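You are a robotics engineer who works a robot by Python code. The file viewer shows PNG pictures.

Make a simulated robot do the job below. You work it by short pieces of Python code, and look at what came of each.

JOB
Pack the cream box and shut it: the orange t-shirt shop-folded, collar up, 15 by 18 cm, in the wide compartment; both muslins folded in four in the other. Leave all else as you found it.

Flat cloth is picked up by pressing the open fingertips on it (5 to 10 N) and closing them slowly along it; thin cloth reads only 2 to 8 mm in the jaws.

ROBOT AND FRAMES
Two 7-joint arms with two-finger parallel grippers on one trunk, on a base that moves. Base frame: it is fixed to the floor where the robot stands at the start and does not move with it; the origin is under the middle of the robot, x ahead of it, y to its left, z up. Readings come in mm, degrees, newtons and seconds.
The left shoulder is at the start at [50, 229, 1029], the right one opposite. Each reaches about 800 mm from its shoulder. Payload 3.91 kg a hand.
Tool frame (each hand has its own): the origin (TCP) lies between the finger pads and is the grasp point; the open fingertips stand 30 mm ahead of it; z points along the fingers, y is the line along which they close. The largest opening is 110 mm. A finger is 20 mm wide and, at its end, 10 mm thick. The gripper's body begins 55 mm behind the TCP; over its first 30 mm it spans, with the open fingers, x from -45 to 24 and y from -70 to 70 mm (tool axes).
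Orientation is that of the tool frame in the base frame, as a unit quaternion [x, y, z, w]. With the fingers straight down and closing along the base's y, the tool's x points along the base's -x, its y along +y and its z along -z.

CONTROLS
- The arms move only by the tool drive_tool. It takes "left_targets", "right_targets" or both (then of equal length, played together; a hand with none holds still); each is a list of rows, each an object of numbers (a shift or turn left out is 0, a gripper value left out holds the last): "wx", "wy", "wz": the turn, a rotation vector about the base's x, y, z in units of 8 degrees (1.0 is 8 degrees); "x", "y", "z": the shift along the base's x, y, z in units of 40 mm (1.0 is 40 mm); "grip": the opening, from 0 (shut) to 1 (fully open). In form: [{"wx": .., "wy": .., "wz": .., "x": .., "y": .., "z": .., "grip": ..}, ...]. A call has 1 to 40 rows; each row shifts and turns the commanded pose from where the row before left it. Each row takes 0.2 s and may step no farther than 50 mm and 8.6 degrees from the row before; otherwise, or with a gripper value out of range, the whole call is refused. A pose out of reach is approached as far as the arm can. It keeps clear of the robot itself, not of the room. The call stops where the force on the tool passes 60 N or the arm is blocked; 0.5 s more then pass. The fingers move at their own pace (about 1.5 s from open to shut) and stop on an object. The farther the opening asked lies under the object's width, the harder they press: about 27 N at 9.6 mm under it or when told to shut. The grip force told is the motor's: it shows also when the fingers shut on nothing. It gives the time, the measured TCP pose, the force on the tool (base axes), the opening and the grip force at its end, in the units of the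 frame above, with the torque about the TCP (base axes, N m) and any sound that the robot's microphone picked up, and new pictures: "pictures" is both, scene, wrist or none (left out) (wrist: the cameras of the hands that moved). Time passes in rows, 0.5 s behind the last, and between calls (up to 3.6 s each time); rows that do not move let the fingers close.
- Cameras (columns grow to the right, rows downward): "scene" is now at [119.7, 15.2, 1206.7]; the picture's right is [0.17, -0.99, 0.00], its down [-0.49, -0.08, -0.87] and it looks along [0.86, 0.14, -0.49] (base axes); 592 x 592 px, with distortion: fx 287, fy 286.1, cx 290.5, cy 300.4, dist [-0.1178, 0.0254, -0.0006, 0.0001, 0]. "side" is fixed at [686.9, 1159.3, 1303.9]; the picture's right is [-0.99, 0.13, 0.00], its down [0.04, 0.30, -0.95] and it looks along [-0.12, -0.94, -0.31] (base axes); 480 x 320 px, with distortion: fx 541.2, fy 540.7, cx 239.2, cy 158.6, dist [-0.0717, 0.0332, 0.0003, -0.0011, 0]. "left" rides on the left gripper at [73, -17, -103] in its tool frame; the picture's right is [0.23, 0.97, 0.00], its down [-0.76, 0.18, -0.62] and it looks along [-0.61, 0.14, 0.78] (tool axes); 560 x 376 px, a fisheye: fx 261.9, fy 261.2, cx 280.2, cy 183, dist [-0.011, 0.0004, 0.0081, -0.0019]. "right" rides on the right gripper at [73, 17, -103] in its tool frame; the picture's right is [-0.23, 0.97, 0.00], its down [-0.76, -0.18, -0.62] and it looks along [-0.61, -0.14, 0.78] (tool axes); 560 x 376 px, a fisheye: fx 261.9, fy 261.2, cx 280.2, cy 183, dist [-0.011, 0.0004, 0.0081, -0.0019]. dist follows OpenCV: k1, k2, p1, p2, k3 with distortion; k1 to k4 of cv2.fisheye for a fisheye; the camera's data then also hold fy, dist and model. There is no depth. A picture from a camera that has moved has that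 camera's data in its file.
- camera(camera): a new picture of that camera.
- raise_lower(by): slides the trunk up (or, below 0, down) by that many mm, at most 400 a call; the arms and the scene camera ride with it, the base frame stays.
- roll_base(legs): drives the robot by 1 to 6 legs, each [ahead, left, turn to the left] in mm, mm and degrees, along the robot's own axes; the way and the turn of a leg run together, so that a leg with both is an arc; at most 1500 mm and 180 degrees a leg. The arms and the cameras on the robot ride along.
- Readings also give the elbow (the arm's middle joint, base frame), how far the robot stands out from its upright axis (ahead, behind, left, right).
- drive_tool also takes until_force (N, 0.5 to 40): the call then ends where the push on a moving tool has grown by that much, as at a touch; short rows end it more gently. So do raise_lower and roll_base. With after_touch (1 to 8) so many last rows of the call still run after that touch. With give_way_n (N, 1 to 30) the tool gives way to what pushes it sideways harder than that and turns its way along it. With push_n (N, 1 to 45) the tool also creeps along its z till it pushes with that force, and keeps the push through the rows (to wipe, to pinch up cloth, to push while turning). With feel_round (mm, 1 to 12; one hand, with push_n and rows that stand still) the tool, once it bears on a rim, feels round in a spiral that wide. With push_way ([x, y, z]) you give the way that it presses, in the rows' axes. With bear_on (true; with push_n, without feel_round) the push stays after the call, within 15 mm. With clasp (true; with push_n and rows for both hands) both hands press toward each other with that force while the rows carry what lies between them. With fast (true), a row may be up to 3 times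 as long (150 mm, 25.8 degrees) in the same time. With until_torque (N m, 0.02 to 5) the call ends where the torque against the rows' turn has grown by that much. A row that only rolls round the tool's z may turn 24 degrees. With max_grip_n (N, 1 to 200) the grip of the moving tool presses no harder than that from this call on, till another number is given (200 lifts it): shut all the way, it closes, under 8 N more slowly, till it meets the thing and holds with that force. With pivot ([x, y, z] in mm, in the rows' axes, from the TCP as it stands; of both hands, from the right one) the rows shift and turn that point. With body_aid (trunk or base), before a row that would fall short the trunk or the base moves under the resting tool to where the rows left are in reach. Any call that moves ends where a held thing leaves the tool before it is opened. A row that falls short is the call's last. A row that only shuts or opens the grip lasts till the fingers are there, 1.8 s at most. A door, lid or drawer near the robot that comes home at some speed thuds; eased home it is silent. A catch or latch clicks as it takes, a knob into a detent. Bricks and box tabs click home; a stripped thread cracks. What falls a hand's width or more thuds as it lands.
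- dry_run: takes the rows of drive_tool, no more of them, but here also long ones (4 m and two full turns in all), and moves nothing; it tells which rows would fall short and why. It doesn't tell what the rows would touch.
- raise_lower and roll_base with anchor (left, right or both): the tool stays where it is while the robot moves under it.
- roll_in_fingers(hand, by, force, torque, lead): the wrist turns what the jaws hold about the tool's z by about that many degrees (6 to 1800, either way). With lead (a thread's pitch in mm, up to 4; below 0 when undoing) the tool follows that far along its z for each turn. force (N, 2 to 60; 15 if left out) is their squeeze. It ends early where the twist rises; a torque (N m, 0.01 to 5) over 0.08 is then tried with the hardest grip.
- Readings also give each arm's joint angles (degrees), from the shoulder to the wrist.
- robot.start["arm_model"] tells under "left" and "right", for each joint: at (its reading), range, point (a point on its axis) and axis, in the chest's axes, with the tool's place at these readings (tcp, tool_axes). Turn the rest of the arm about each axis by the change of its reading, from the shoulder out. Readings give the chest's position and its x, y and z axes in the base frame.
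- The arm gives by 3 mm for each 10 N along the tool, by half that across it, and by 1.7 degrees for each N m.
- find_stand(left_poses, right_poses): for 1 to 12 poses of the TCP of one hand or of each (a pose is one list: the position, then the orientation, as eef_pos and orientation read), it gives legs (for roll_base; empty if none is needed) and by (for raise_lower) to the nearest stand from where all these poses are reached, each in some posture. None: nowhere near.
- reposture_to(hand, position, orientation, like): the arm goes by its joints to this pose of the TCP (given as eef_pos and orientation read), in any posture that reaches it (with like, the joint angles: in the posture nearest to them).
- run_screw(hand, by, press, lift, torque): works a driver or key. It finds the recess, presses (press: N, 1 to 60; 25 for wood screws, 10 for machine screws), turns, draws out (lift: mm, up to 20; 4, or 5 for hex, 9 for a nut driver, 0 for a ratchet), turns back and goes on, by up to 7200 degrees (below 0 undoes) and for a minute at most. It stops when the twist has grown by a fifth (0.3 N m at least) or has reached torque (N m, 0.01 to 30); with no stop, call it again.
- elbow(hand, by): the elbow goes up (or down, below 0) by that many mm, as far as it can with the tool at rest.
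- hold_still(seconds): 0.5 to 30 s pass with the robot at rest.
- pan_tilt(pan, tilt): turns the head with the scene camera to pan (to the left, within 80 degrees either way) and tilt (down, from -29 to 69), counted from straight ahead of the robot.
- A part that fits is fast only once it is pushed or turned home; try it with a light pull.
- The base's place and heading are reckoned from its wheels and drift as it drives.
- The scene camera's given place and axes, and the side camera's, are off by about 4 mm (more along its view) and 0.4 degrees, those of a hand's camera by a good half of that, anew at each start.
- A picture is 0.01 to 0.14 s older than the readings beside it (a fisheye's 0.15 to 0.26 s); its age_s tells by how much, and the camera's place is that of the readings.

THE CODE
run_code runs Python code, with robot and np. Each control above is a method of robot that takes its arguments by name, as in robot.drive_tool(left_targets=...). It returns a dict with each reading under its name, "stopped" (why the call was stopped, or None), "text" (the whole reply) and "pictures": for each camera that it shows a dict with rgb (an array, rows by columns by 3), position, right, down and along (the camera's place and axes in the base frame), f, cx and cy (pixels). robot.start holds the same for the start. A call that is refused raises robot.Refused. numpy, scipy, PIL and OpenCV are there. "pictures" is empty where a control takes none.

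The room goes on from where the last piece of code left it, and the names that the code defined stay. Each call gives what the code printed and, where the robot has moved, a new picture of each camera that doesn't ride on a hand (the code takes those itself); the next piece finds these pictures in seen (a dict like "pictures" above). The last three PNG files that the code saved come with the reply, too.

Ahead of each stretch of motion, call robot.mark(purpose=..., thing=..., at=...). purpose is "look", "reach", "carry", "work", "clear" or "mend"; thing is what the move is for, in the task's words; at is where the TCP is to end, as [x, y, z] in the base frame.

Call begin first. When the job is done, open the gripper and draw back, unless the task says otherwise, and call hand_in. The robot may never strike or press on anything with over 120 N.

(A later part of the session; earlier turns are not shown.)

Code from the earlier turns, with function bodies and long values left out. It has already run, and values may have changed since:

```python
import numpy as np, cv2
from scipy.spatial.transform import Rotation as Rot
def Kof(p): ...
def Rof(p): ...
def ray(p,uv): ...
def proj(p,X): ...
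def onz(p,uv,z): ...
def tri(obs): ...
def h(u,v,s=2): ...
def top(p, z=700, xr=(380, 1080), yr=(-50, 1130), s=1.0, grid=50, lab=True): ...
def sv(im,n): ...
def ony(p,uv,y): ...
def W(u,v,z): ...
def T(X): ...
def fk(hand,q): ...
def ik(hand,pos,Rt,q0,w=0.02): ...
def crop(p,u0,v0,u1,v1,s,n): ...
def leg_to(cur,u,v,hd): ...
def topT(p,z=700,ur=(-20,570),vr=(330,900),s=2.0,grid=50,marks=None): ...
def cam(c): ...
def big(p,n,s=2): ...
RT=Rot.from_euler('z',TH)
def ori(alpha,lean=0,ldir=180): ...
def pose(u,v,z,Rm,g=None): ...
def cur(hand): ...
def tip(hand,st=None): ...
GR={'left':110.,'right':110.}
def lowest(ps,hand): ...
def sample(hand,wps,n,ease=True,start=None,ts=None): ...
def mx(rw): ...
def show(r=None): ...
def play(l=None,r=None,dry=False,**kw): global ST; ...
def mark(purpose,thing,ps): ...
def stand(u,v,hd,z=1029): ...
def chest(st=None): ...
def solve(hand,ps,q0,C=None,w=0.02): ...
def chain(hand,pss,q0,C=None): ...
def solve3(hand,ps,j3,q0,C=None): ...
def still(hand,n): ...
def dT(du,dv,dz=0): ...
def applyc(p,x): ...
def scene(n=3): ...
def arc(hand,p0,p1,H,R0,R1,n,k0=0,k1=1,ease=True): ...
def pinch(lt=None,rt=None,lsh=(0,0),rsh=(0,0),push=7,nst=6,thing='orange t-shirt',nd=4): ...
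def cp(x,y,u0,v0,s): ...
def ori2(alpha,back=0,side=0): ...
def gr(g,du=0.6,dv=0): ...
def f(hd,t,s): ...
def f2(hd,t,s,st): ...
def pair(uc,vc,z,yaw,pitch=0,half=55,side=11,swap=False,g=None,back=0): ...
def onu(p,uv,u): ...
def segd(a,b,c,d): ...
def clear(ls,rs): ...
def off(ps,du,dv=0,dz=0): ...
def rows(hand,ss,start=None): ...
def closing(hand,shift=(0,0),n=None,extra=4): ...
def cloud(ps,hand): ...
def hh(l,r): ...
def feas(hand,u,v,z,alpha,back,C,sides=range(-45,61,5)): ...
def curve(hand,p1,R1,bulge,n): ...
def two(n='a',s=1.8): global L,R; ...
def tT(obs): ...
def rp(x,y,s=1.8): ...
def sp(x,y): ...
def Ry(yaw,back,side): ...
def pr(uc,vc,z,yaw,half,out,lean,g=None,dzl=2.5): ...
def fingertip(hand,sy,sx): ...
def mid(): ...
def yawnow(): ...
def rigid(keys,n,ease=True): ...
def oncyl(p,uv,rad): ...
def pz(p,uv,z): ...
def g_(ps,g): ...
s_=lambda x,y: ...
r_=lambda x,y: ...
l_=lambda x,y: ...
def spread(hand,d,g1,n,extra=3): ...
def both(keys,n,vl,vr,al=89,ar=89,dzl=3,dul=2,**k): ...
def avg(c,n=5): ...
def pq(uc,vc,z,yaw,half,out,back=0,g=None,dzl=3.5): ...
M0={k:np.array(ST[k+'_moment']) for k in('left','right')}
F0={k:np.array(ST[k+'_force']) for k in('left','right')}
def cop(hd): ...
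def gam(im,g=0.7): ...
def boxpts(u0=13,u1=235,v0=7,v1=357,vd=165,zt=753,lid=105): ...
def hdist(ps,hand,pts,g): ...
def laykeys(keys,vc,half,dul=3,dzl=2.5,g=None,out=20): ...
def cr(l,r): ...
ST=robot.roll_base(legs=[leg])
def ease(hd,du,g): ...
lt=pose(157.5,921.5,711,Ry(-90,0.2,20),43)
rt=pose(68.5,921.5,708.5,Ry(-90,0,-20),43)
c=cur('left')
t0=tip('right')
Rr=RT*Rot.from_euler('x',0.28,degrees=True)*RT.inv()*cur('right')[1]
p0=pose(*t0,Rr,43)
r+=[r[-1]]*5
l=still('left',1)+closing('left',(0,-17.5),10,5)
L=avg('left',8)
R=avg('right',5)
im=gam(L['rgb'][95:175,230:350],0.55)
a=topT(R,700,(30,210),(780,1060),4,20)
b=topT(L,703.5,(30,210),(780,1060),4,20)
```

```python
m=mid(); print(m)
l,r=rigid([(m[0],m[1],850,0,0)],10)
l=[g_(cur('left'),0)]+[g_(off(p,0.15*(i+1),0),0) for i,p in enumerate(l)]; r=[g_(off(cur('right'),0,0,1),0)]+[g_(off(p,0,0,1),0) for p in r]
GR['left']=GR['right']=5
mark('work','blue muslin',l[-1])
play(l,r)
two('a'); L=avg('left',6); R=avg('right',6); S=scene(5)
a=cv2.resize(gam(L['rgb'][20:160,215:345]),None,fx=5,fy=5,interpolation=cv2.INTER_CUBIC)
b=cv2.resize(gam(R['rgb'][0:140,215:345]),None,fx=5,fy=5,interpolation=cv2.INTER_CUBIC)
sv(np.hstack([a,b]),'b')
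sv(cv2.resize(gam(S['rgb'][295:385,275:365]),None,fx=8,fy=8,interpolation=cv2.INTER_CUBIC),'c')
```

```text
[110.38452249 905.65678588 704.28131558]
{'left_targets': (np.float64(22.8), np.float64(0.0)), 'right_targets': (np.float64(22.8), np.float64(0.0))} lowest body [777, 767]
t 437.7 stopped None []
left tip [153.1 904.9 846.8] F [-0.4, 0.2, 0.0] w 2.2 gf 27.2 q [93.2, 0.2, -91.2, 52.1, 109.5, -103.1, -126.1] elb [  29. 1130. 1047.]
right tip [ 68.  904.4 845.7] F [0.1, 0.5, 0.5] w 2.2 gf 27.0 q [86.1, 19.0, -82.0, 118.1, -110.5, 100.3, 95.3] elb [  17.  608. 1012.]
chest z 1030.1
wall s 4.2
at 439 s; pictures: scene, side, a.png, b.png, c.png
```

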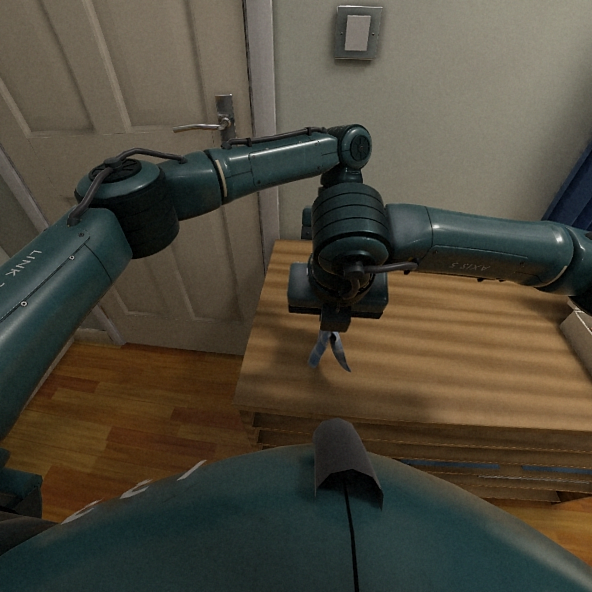

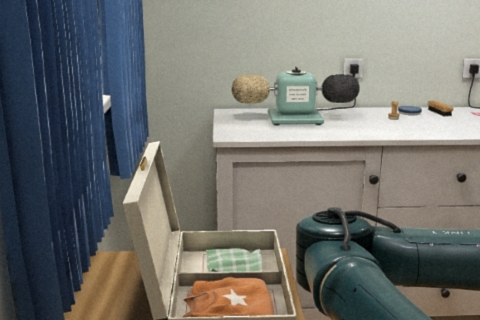

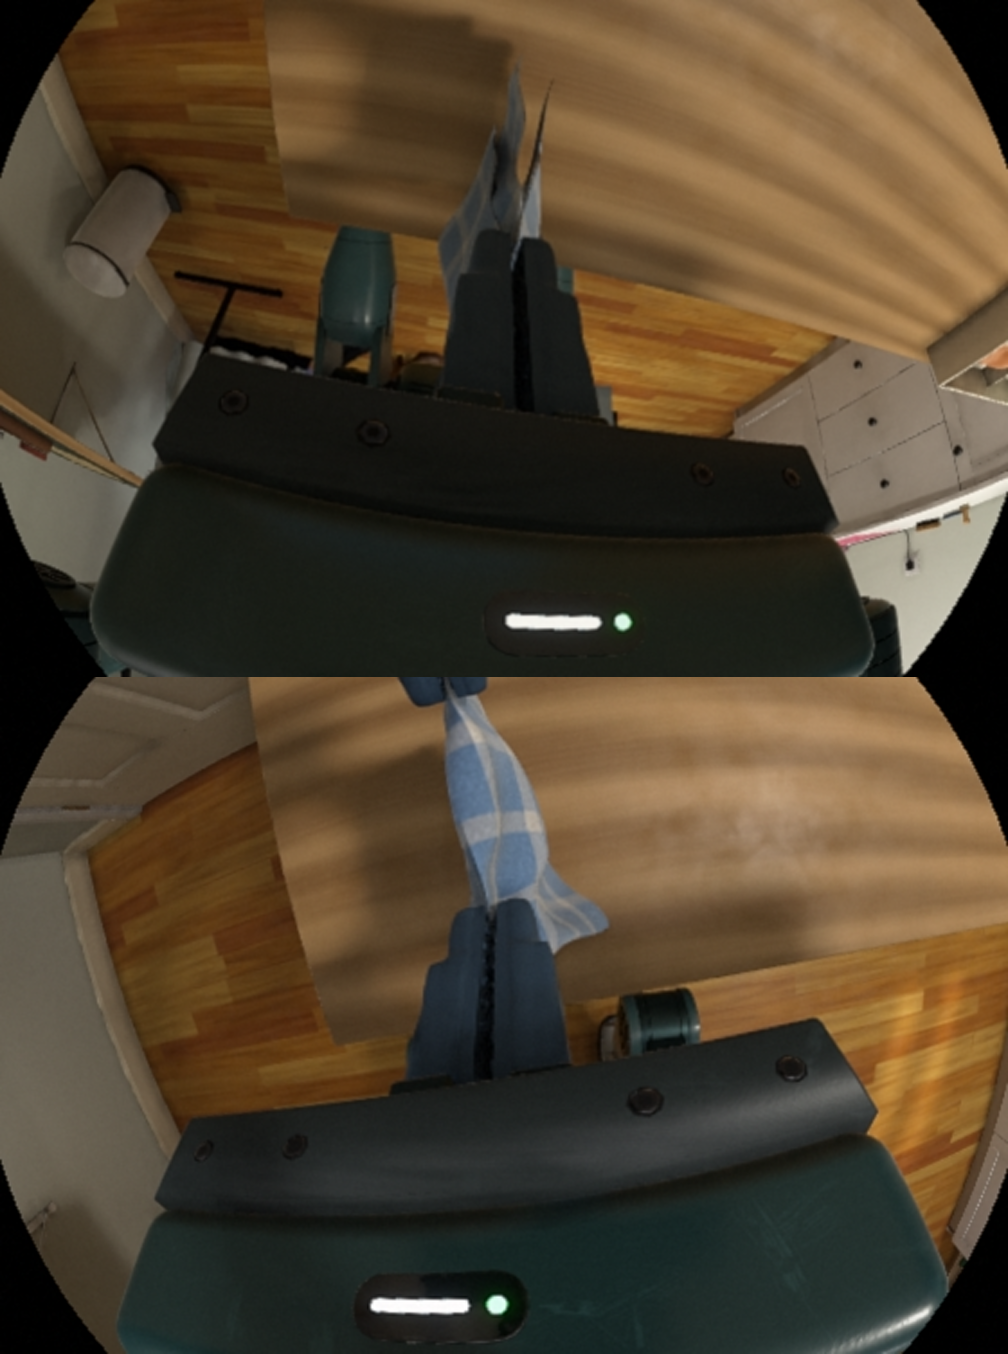

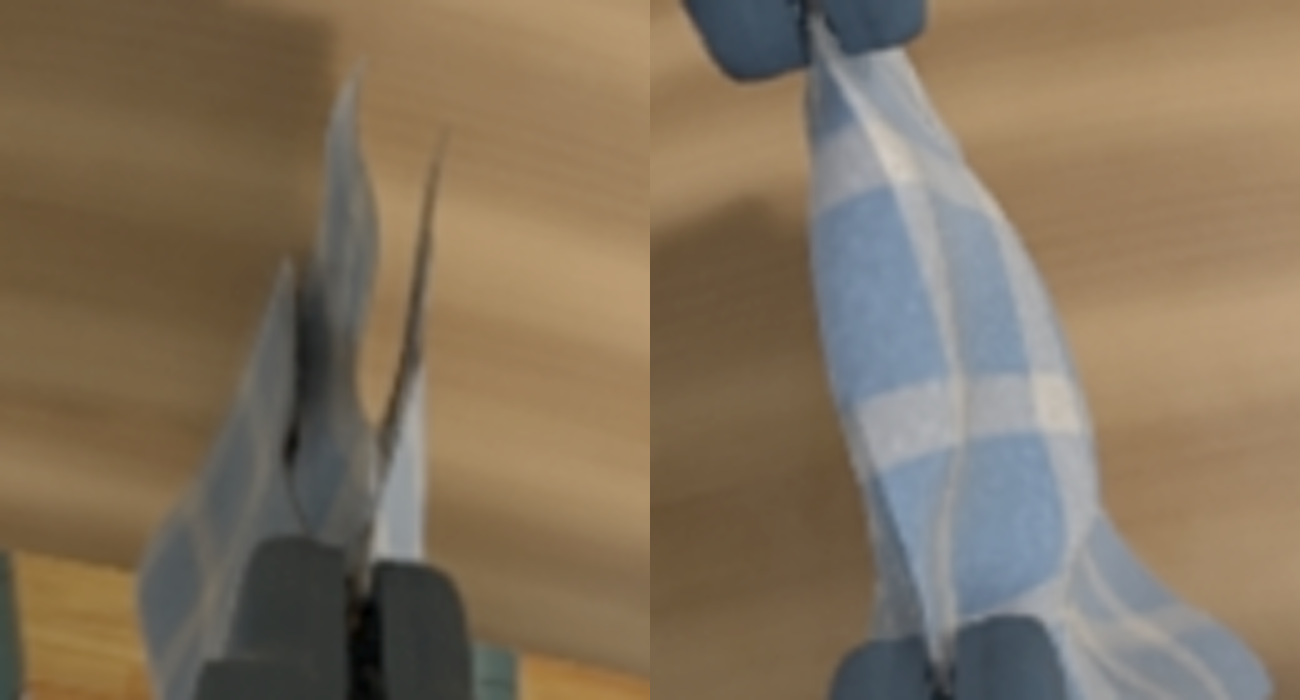

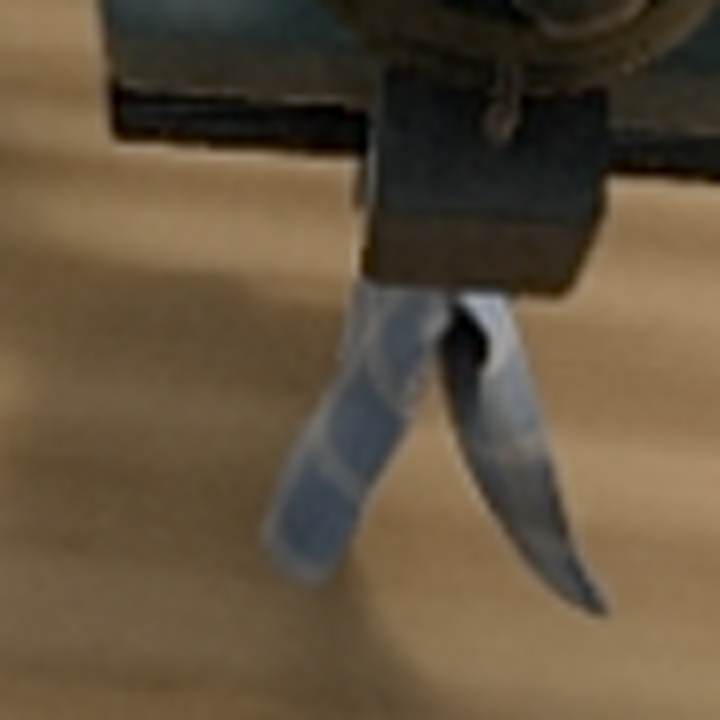

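```python
m=mid()
l,r=rigid([(m[0]+8,m[1]-3,875,45,0),(m[0]+16,m[1]-5,890,90,0)],19)
mark('carry','blue muslin',l[-1])
play(l,r)
print(ST['robot x, y, heading'],T([*ST['robot x, y, heading'][:2],0]))
leg=leg_to(ST['robot x, y, heading'],-335,110,0); print(leg)
robot.mark(purpose='carry',thing='blue muslin',at=[round(float(a),1) for a in np.array(ST['left_eef_pos'])+dT(-3,110-920,0)])
ST=robot.roll_base(legs=[leg]); show(); print(ST['robot x, y, heading'],T([*ST['robot x, y, heading'][:2],0]))
two('a'); L=avg('left',5); R=avg('right',5); D=avg('side',6); S=scene(5)
a=topT(R,702,(-10,260),(-20,200),3,20); b=topT(L,705,(-10,260),(-20,200),3,20)
sv(np.hstack([b,a]),'b')
a=cv2.resize(gam(S['rgb'][250:390,270:410]),None,fx=5,fy=5,interpolation=cv2.INTER_CUBIC)
b=cv2.resize(gam(D['rgb'][160:300,160:300]),None,fx=5,fy=5,interpolation=cv2.INTER_CUBIC)
sv(np.hstack([a,b]),'c')
```

```text
{'left_targets': (np.float64(6.9), np.float64(7.6)), 'right_targets': (np.float64(8.9), np.float64(7.6))} lowest body [920, 911]
t 442.9 stopped None []
left tip [127.  941.8 890.7] F [0.5, -0.2, 0.5] w 2.2 gf 27.5 q [100.6, 30.2, -91.6, 97.3, 107.4, -73.8, -23.7] elb [  -8. 1287. 1080.]
right tip [126.2 856.9 889.7] F [0.5, 0.0, 0.1] w 2.2 gf 26.6 q [84.2, 34.5, -70.4, 100.0, -83.4, 88.4, -24.6] elb [ -17.  530. 1010.]
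chest z 1029.7
wall s 5.0
[181.8, 954.2, -5.2] [-332.54847053  919.41307079    0.        ]
[-3.157874997401669, -809.4107259620864, -0.10000000000000094]
t 450.2 stopped None []
left tip [130.7 173.2 890.7] F [0.3, 0.2, 0.1] w 2.2 gf 26.8 q [100.6, 30.2, -91.5, 97.3, 107.4, -73.8, -23.8] elb [ -11.  515. 1080.]
right tip [132.   88.6 889.5] F [0.0, 0.2, 0.5] w 2.2 gf 27.1 q [84.2, 34.4, -70.4, 99.9, -83.4, 88.3, -24.6] elb [  -5. -241. 1010.]
chest z 1029.8
[117.7, 182.7, -4.3] [-325.11051547  145.29051149    0.        ]
at 450 s; pictures: scene, side, a.png, b.png, c.png
```

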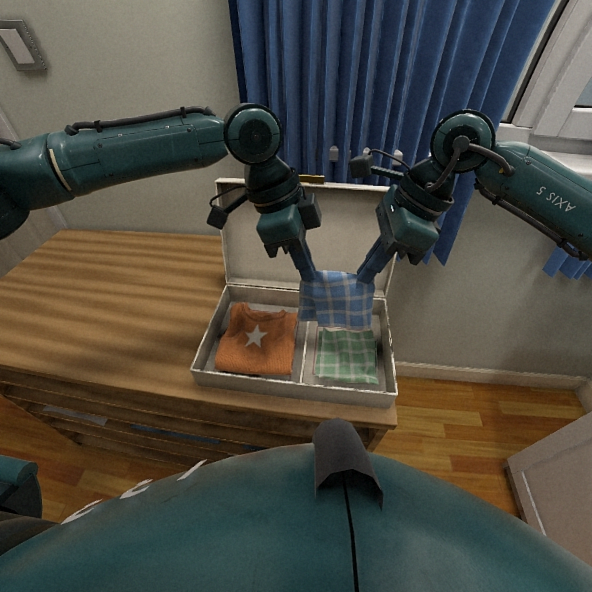

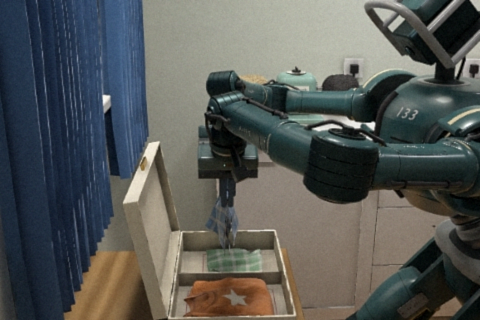

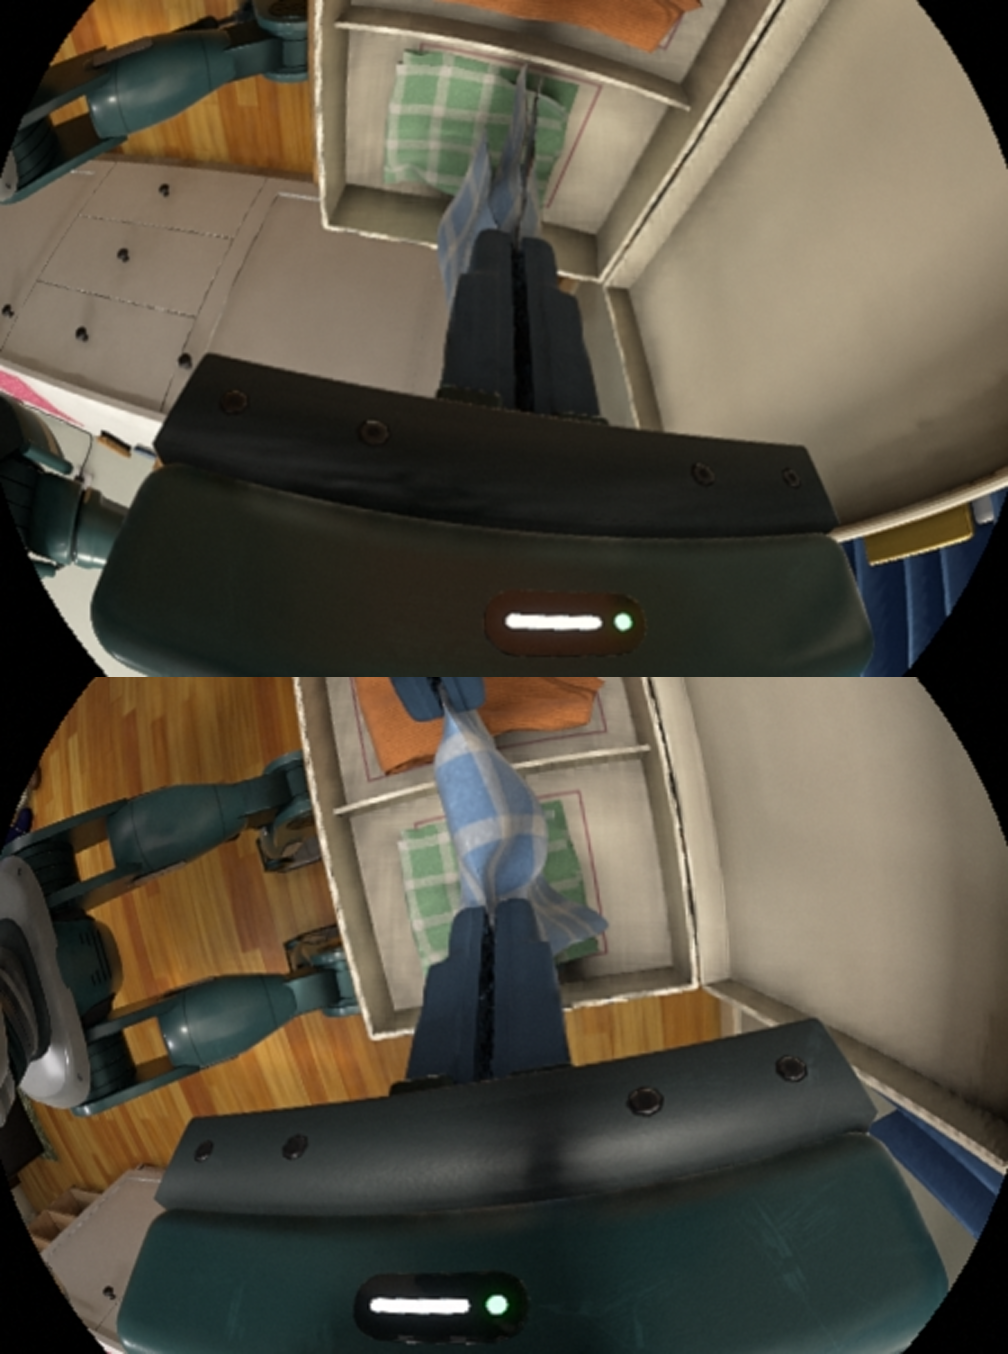

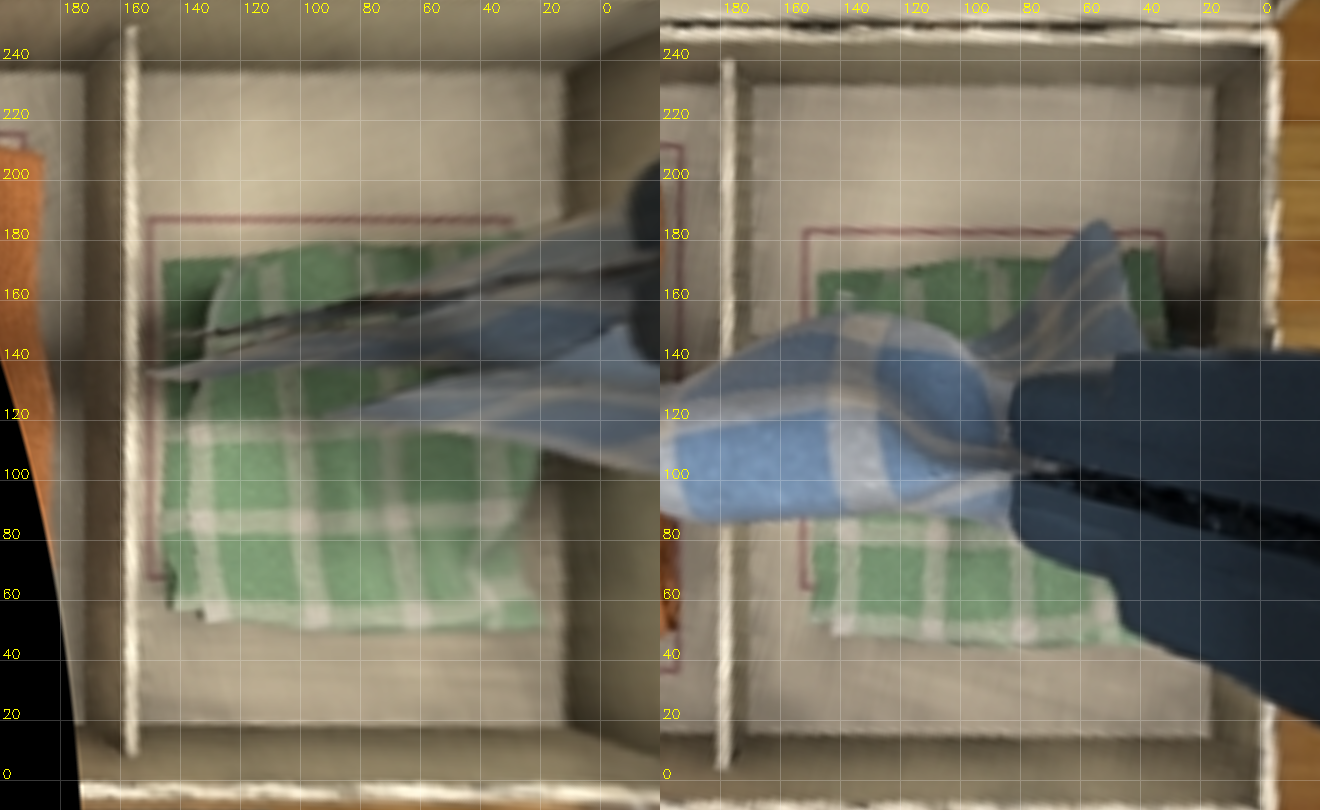

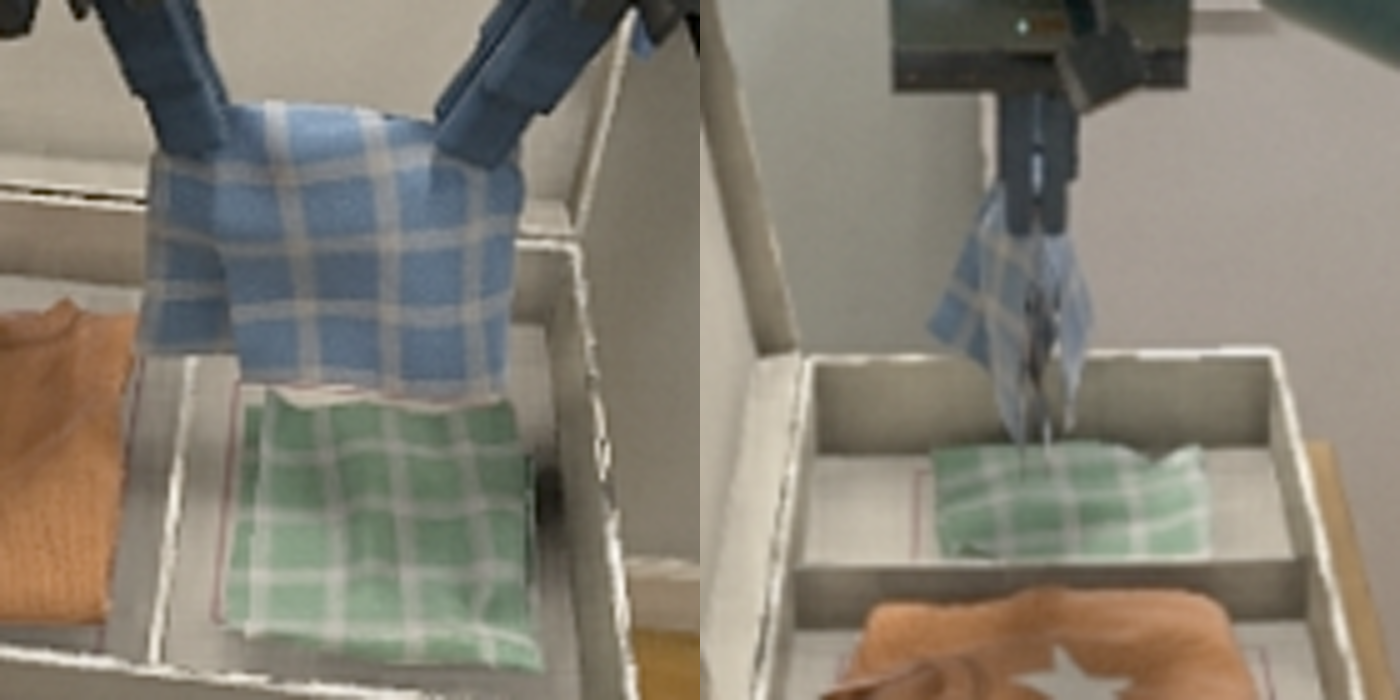

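```python
L=avg('left',8); S=scene(8); D=avg('side',8)
a=cv2.resize(gam(L['rgb'][20:170,230:330]),None,fx=7,fy=7,interpolation=cv2.INTER_CUBIC)
b=cv2.resize(gam(S['rgb'][260:335,290:385]),None,fx=8,fy=8,interpolation=cv2.INTER_CUBIC)
c=cv2.resize(gam(D['rgb'][195:251,185:280]),None,fx=8,fy=8,interpolation=cv2.INTER_CUBIC)
bc=np.vstack([b,c]); H=max(a.shape[0],bc.shape[0]); pad=lambda x: np.vstack([x,np.zeros((H-x.shape[0],x.shape[1],3),np.uint8)])
sv(np.hstack([pad(a),pad(bc)]),'a')
print('inner near'); tT([(L,h(524,64,1.8)),(S,cp(138,350,270,250,5))])
print('outer near'); tT([(L,h(484,137,1.8)),(S,cp(241,382,270,250,5))])
print('far right'); tT([(R,rp(607,927)),(D,cp(227,330,160,160,5))])
print(tip('left'),tip('right'))
```

```text
inner near
[128.8 185.8 779.1] [[0.0, 0.1], [-0.0, 0.0]]
outer near
[117.2 144.1 784.1] [[-1.5, -3.5], [1.5, -1.4]]
far right
[183.1  67.  793.2] [[7.6, -1.0], [3.3, 0.3]]
[130.68868356 173.15132721 890.69099699] [132.0159782   88.64939081 889.46402908]
at 450 s; pictures: a.png
```

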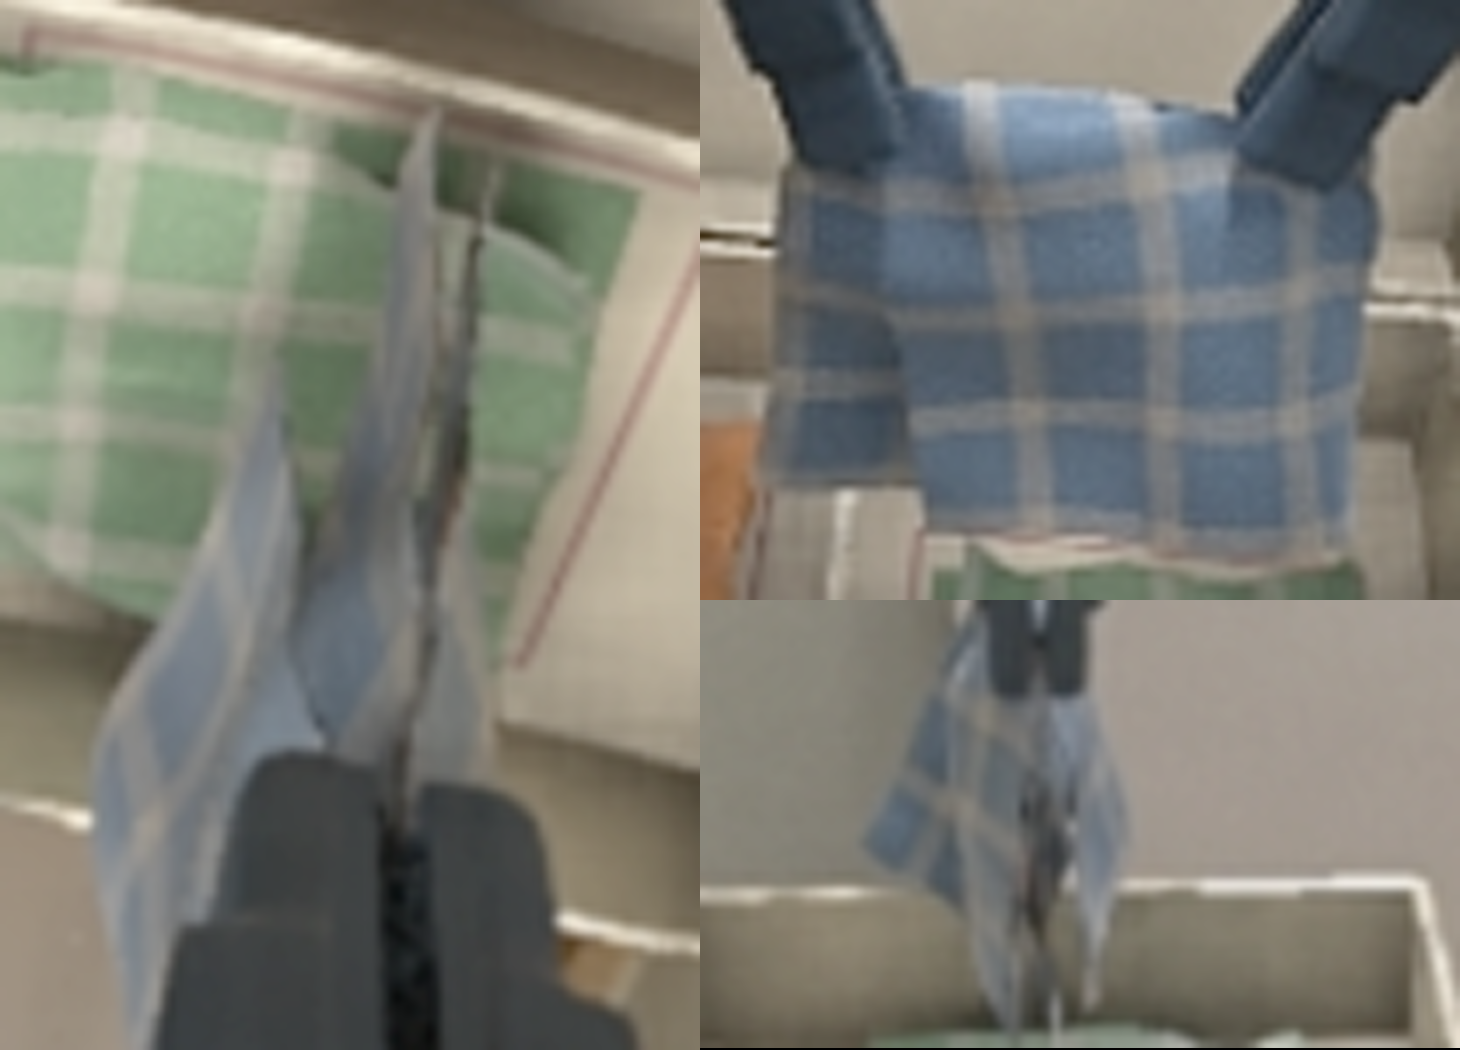

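```python
RIM,LID=boxpts(13,235,12,362,170)
def laykeys2(keys,half,dul=3,dzl=2.5,g=None,out=20):
    lw=[pose(u+dul,v+half,z+dzl,ori2(90,b,out),g) for u,v,z,b in keys]; rw=[pose(u,v-half,z,ori2(90,b,-out),g) for u,v,z,b in keys]
    return lw,rw
keys=[(175,112,870,8),(208,107,828,15),(199,107,809,16),(168,107,802,17),(140,106,792,18),(105,104,767,20),(82,100,743,21),(69,96,728,21)]
lw,rw=laykeys2(keys,42.8)
for k,a,b in zip(keys,lw,rw): print(k,hdist(a,'left',RIM,3),hdist(a,'left',LID,3),hdist(b,'right',RIM,3),hdist(b,'right',LID,3),round(hh(a,b)))
l=sample('left',lw[:5],21); r=sample('right',rw[:5],21)
mark('carry','blue muslin',lw[4])
play(l,r)
two('a'); S=scene(5); D=avg('side',5); L=avg('left',6)
a=cv2.resize(gam(S['rgb'][270:410,280:420]),None,fx=5,fy=5,interpolation=cv2.INTER_CUBIC)
b=cv2.resize(gam(D['rgb'][180:320,160:300]),None,fx=5,fy=5,interpolation=cv2.INTER_CUBIC)
sv(np.hstack([a,b]),'c')
sv(cv2.resize(gam(L['rgb'][35:165,220:350],0.65),None,fx=7,fy=7,interpolation=cv2.INTER_CUBIC),'b')
```

```text
(175, 112, 870, 8) ('ftip', 122) ('body', 58) ('ftip', 122) ('body', 50) 15
(208, 107, 828, 15) ('ftip', 78) ('body', 36) ('ftip', 76) ('body', 20) 16
(199, 107, 809, 16) ('ftip', 60) ('body', 42) ('ftip', 61) ('body', 25) 16
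(168, 107, 802, 17) ('ftip', 53) ('body', 72) ('ftip', 60) ('body', 55) 16
(140, 106, 792, 18) ('ftip', 43) ('body', 98) ('ftip', 53) ('body', 80) 16
(105, 104, 767, 20) ('ftip', 21) ('body', 129) ('fing', 38) ('body', 111) 16
(82, 100, 743, 21) ('fing', 11) ('body', 146) ('fing', 24) ('body', 129) 16
(69, 96, 728, 21) ('fing', 9) ('body', 155) ('fing', 15) ('body', 138) 16
{'left_targets': (np.float64(15.5), np.float64(1.9)), 'right_targets': (np.float64(14.9), np.float64(1.9))} lowest body [841, 832]
t 454.9 stopped None []
left tip [143.2 148.1 794.7] F [0.4, 0.0, 0.5] w 2.2 gf 26.8 q [95.0, 28.3, -102.3, 107.5, 76.9, -56.5, -10.1] elb [  -2.  506. 1047.]
right tip [140.2  62.6 792.3] F [0.1, 0.7, 1.0] w 2.2 gf 27.1 q [72.5, 44.6, -76.6, 115.5, -110.2, 71.3, -22.1] elb [ -45. -286.  961.]
chest z 1027.4
wall s 8.6
at 455 s; pictures: scene, side, a.png, c.png, b.png
```

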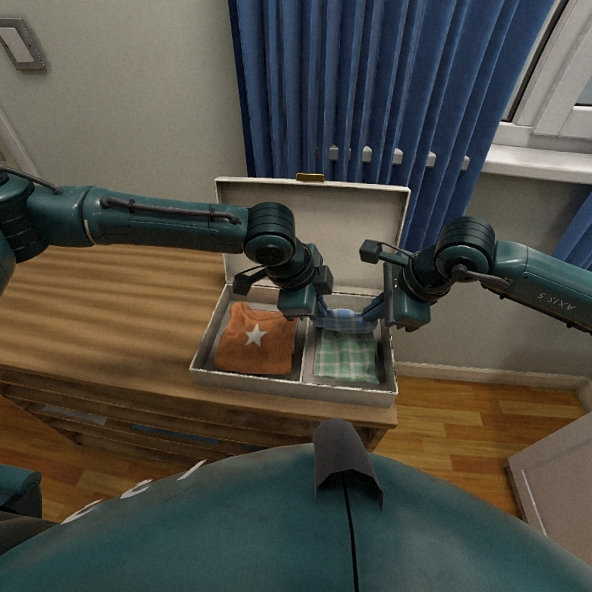

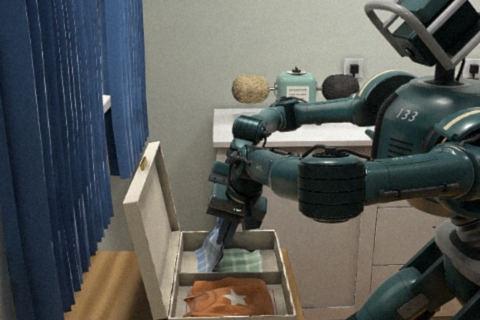

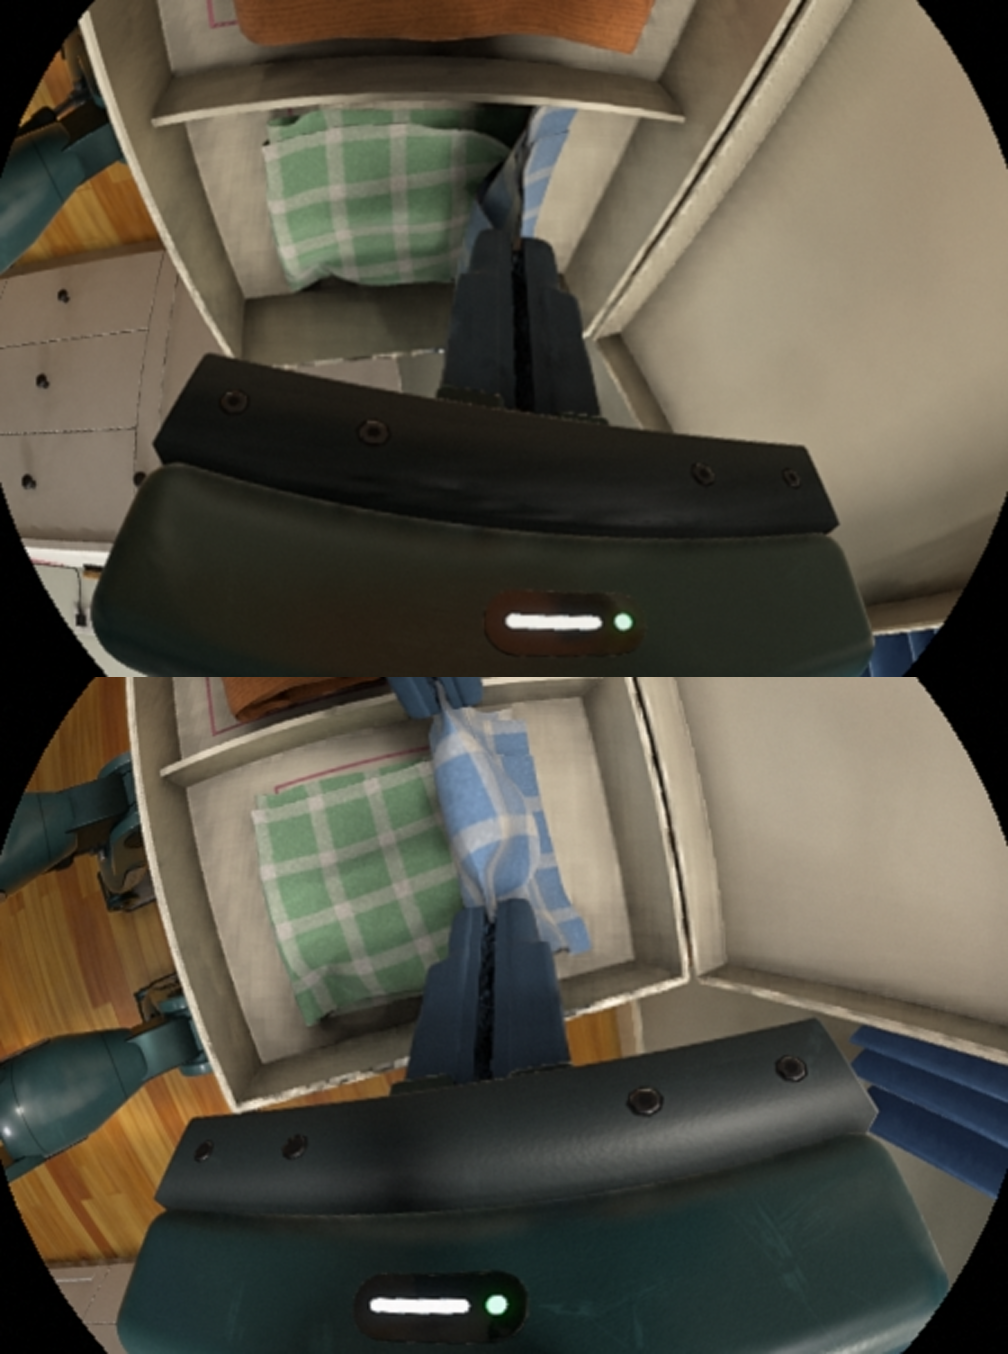

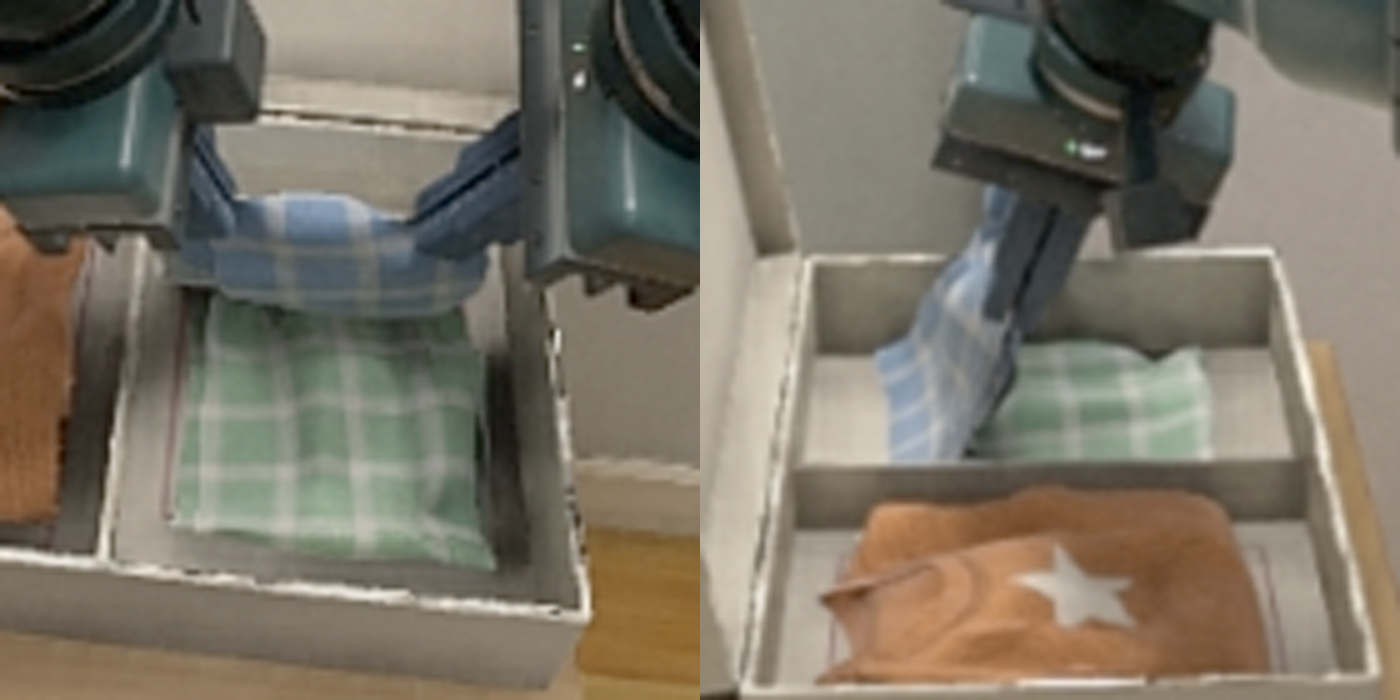

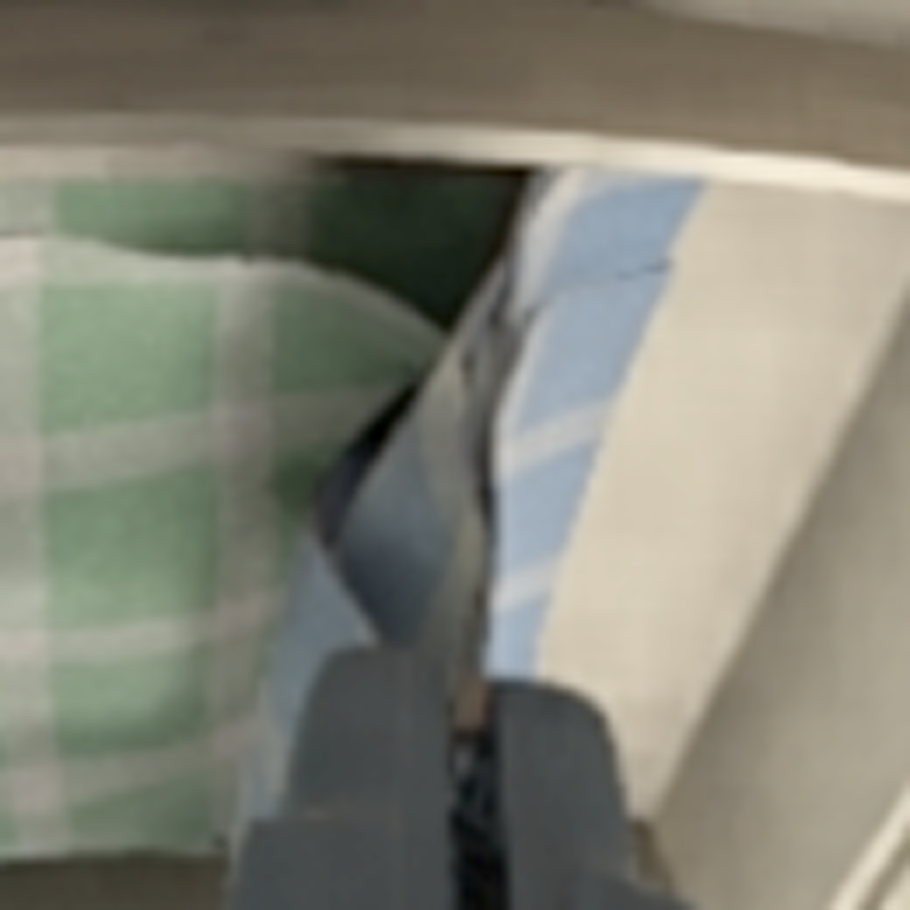

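```python
keys=[(108,106,768,20),(85,102,745,21),(73,97,732,21),(68,93,727,21)]
lw,rw=laykeys2(keys,42.8)
print([(hdist(a,'left',RIM,3),hdist(b,'right',RIM,3)) for a,b in zip(lw,rw)])
l=sample('left',lw,12); r=sample('right',rw,12)
mark('carry','blue muslin',lw[-1])
play(l,r)
two('a'); S=scene(5); D=avg('side',5)
a=cv2.resize(gam(S['rgb'][270:410,280:420]),None,fx=5,fy=5,interpolation=cv2.INTER_CUBIC)
b=cv2.resize(gam(D['rgb'][180:320,160:300]),None,fx=5,fy=5,interpolation=cv2.INTER_CUBIC)
sv(np.hstack([a,b]),'c')
```

```text
[(('ftip', 21), ('fing', 40)), (('fing', 11), ('fing', 27)), (('fing', 10), ('fing', 18)), (('fing', 12), ('fing', 12))]
{'left_targets': (np.float64(13.3), np.float64(0.7)), 'right_targets': (np.float64(13.3), np.float64(0.6))} lowest body [771, 762]
t 457.6 stopped None []
left tip [ 70.6 135.9 729.5] F [0.5, 0.0, 0.7] w 2.2 gf 26.7 q [85.4, 27.2, -107.4, 120.4, 50.7, -58.2, 11.2] elb [  -0.  502. 1002.]
right tip [ 67.6  50.4 726.8] F [0.5, 0.8, 1.3] w 2.2 gf 26.7 q [61.4, 51.9, -83.3, 129.7, -130.2, 65.0, -12.1] elb [ -86. -314.  933.]
chest z 1030.9
wall s 8.2
at 458 s; pictures: scene, side, a.png, c.png
```

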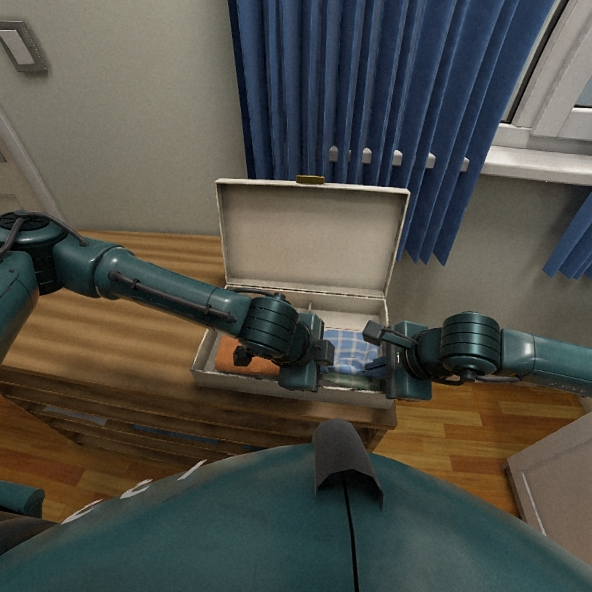

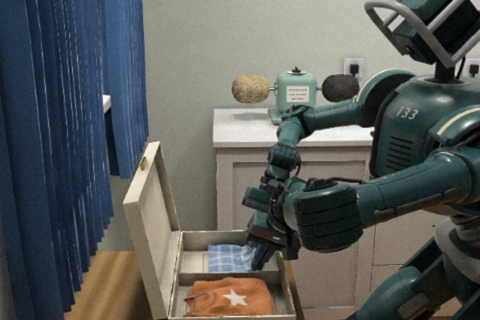

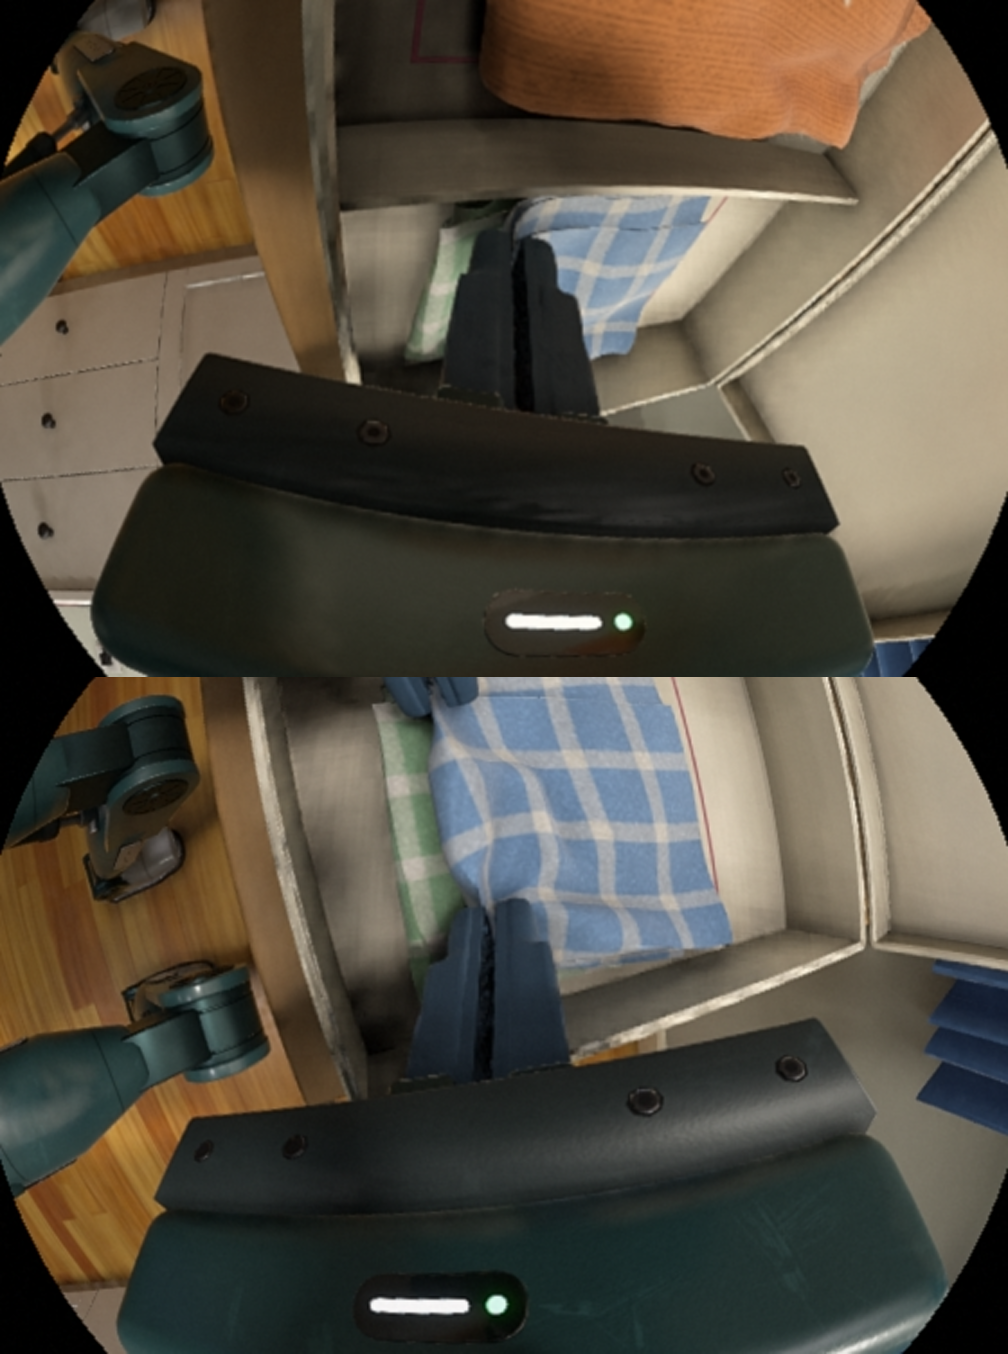

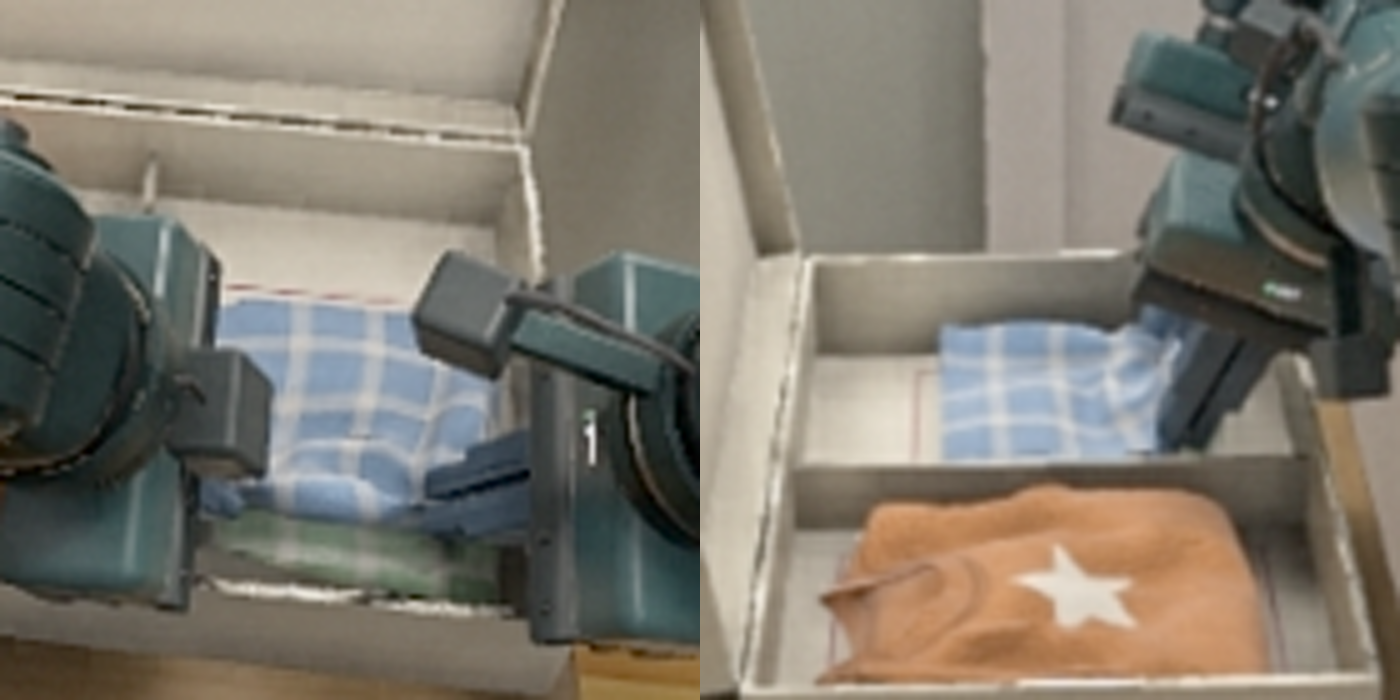

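```python
lw,rw=laykeys2([(66,93,729,21),(61,93,731,21),(56,93,746,20),(55,93,780,14),(60,93,830,5)],42.8)
gs=[10,19,20,20,20]
lw=[g_(p,g) for p,g in zip(lw,gs)]; rw=[g_(p,g) for p,g in zip(rw,gs)]
for a,b,g in zip(lw,rw,gs): print(hdist(a,'left',RIM,g),hdist(b,'right',RIM,g))
ts=[.15,.36,.55,.76,1]
l=sample('left',lw,14,ease=False,ts=ts); r=sample('right',rw,14,ease=False,ts=ts)
mark('clear','blue muslin',lw[-1])
play(l,r)
two('a'); R=avg('right',6); L=avg('left',6); S=scene(6); D=avg('side',6)
a=topT(R,714,(-10,260),(-20,200),3,20); b=topT(L,717,(-10,260),(-20,200),3,20)
sv(np.hstack([b,a]),'b')
a=cv2.resize(gam(S['rgb'][310:400,300:390]),None,fx=8,fy=8,interpolation=cv2.INTER_CUBIC)
b=cv2.resize(gam(D['rgb'][215:305,190:280]),None,fx=8,fy=8,interpolation=cv2.INTER_CUBIC)
sv(np.hstack([a,b]),'c')
```

```text
('fing', 12) ('fing', 12)
('fing', 12) ('fing', 11)
('fing', 16) ('fing', 12)
('ftip', 34) ('ftip', 30)
('ftip', 80) ('ftip', 77)
{'left_targets': (np.float64(16.8), np.float64(2.7)), 'right_targets': (np.float64(16.8), np.float64(2.7))} lowest body [772, 763]
t 460.9 stopped None []
left tip [ 62.4 136.2 832.4] F [0.1, 0.2, 0.3] w 19.5 gf 0.0 q [96.6, 28.4, -95.6, 114.6, 91.0, -65.2, -5.2] elb [  -3.  507. 1061.]
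right tip [ 59.5  51.  830.7] F [0.4, 0.4, 0.5] w 19.4 gf 0.1 q [75.8, 49.2, -72.8, 124.3, -93.3, 79.5, -16.4] elb [ -58. -305.  983.]
chest z 1030.8
wall s 4.3
at 461 s; pictures: scene, side, a.png, b.png, c.png
```

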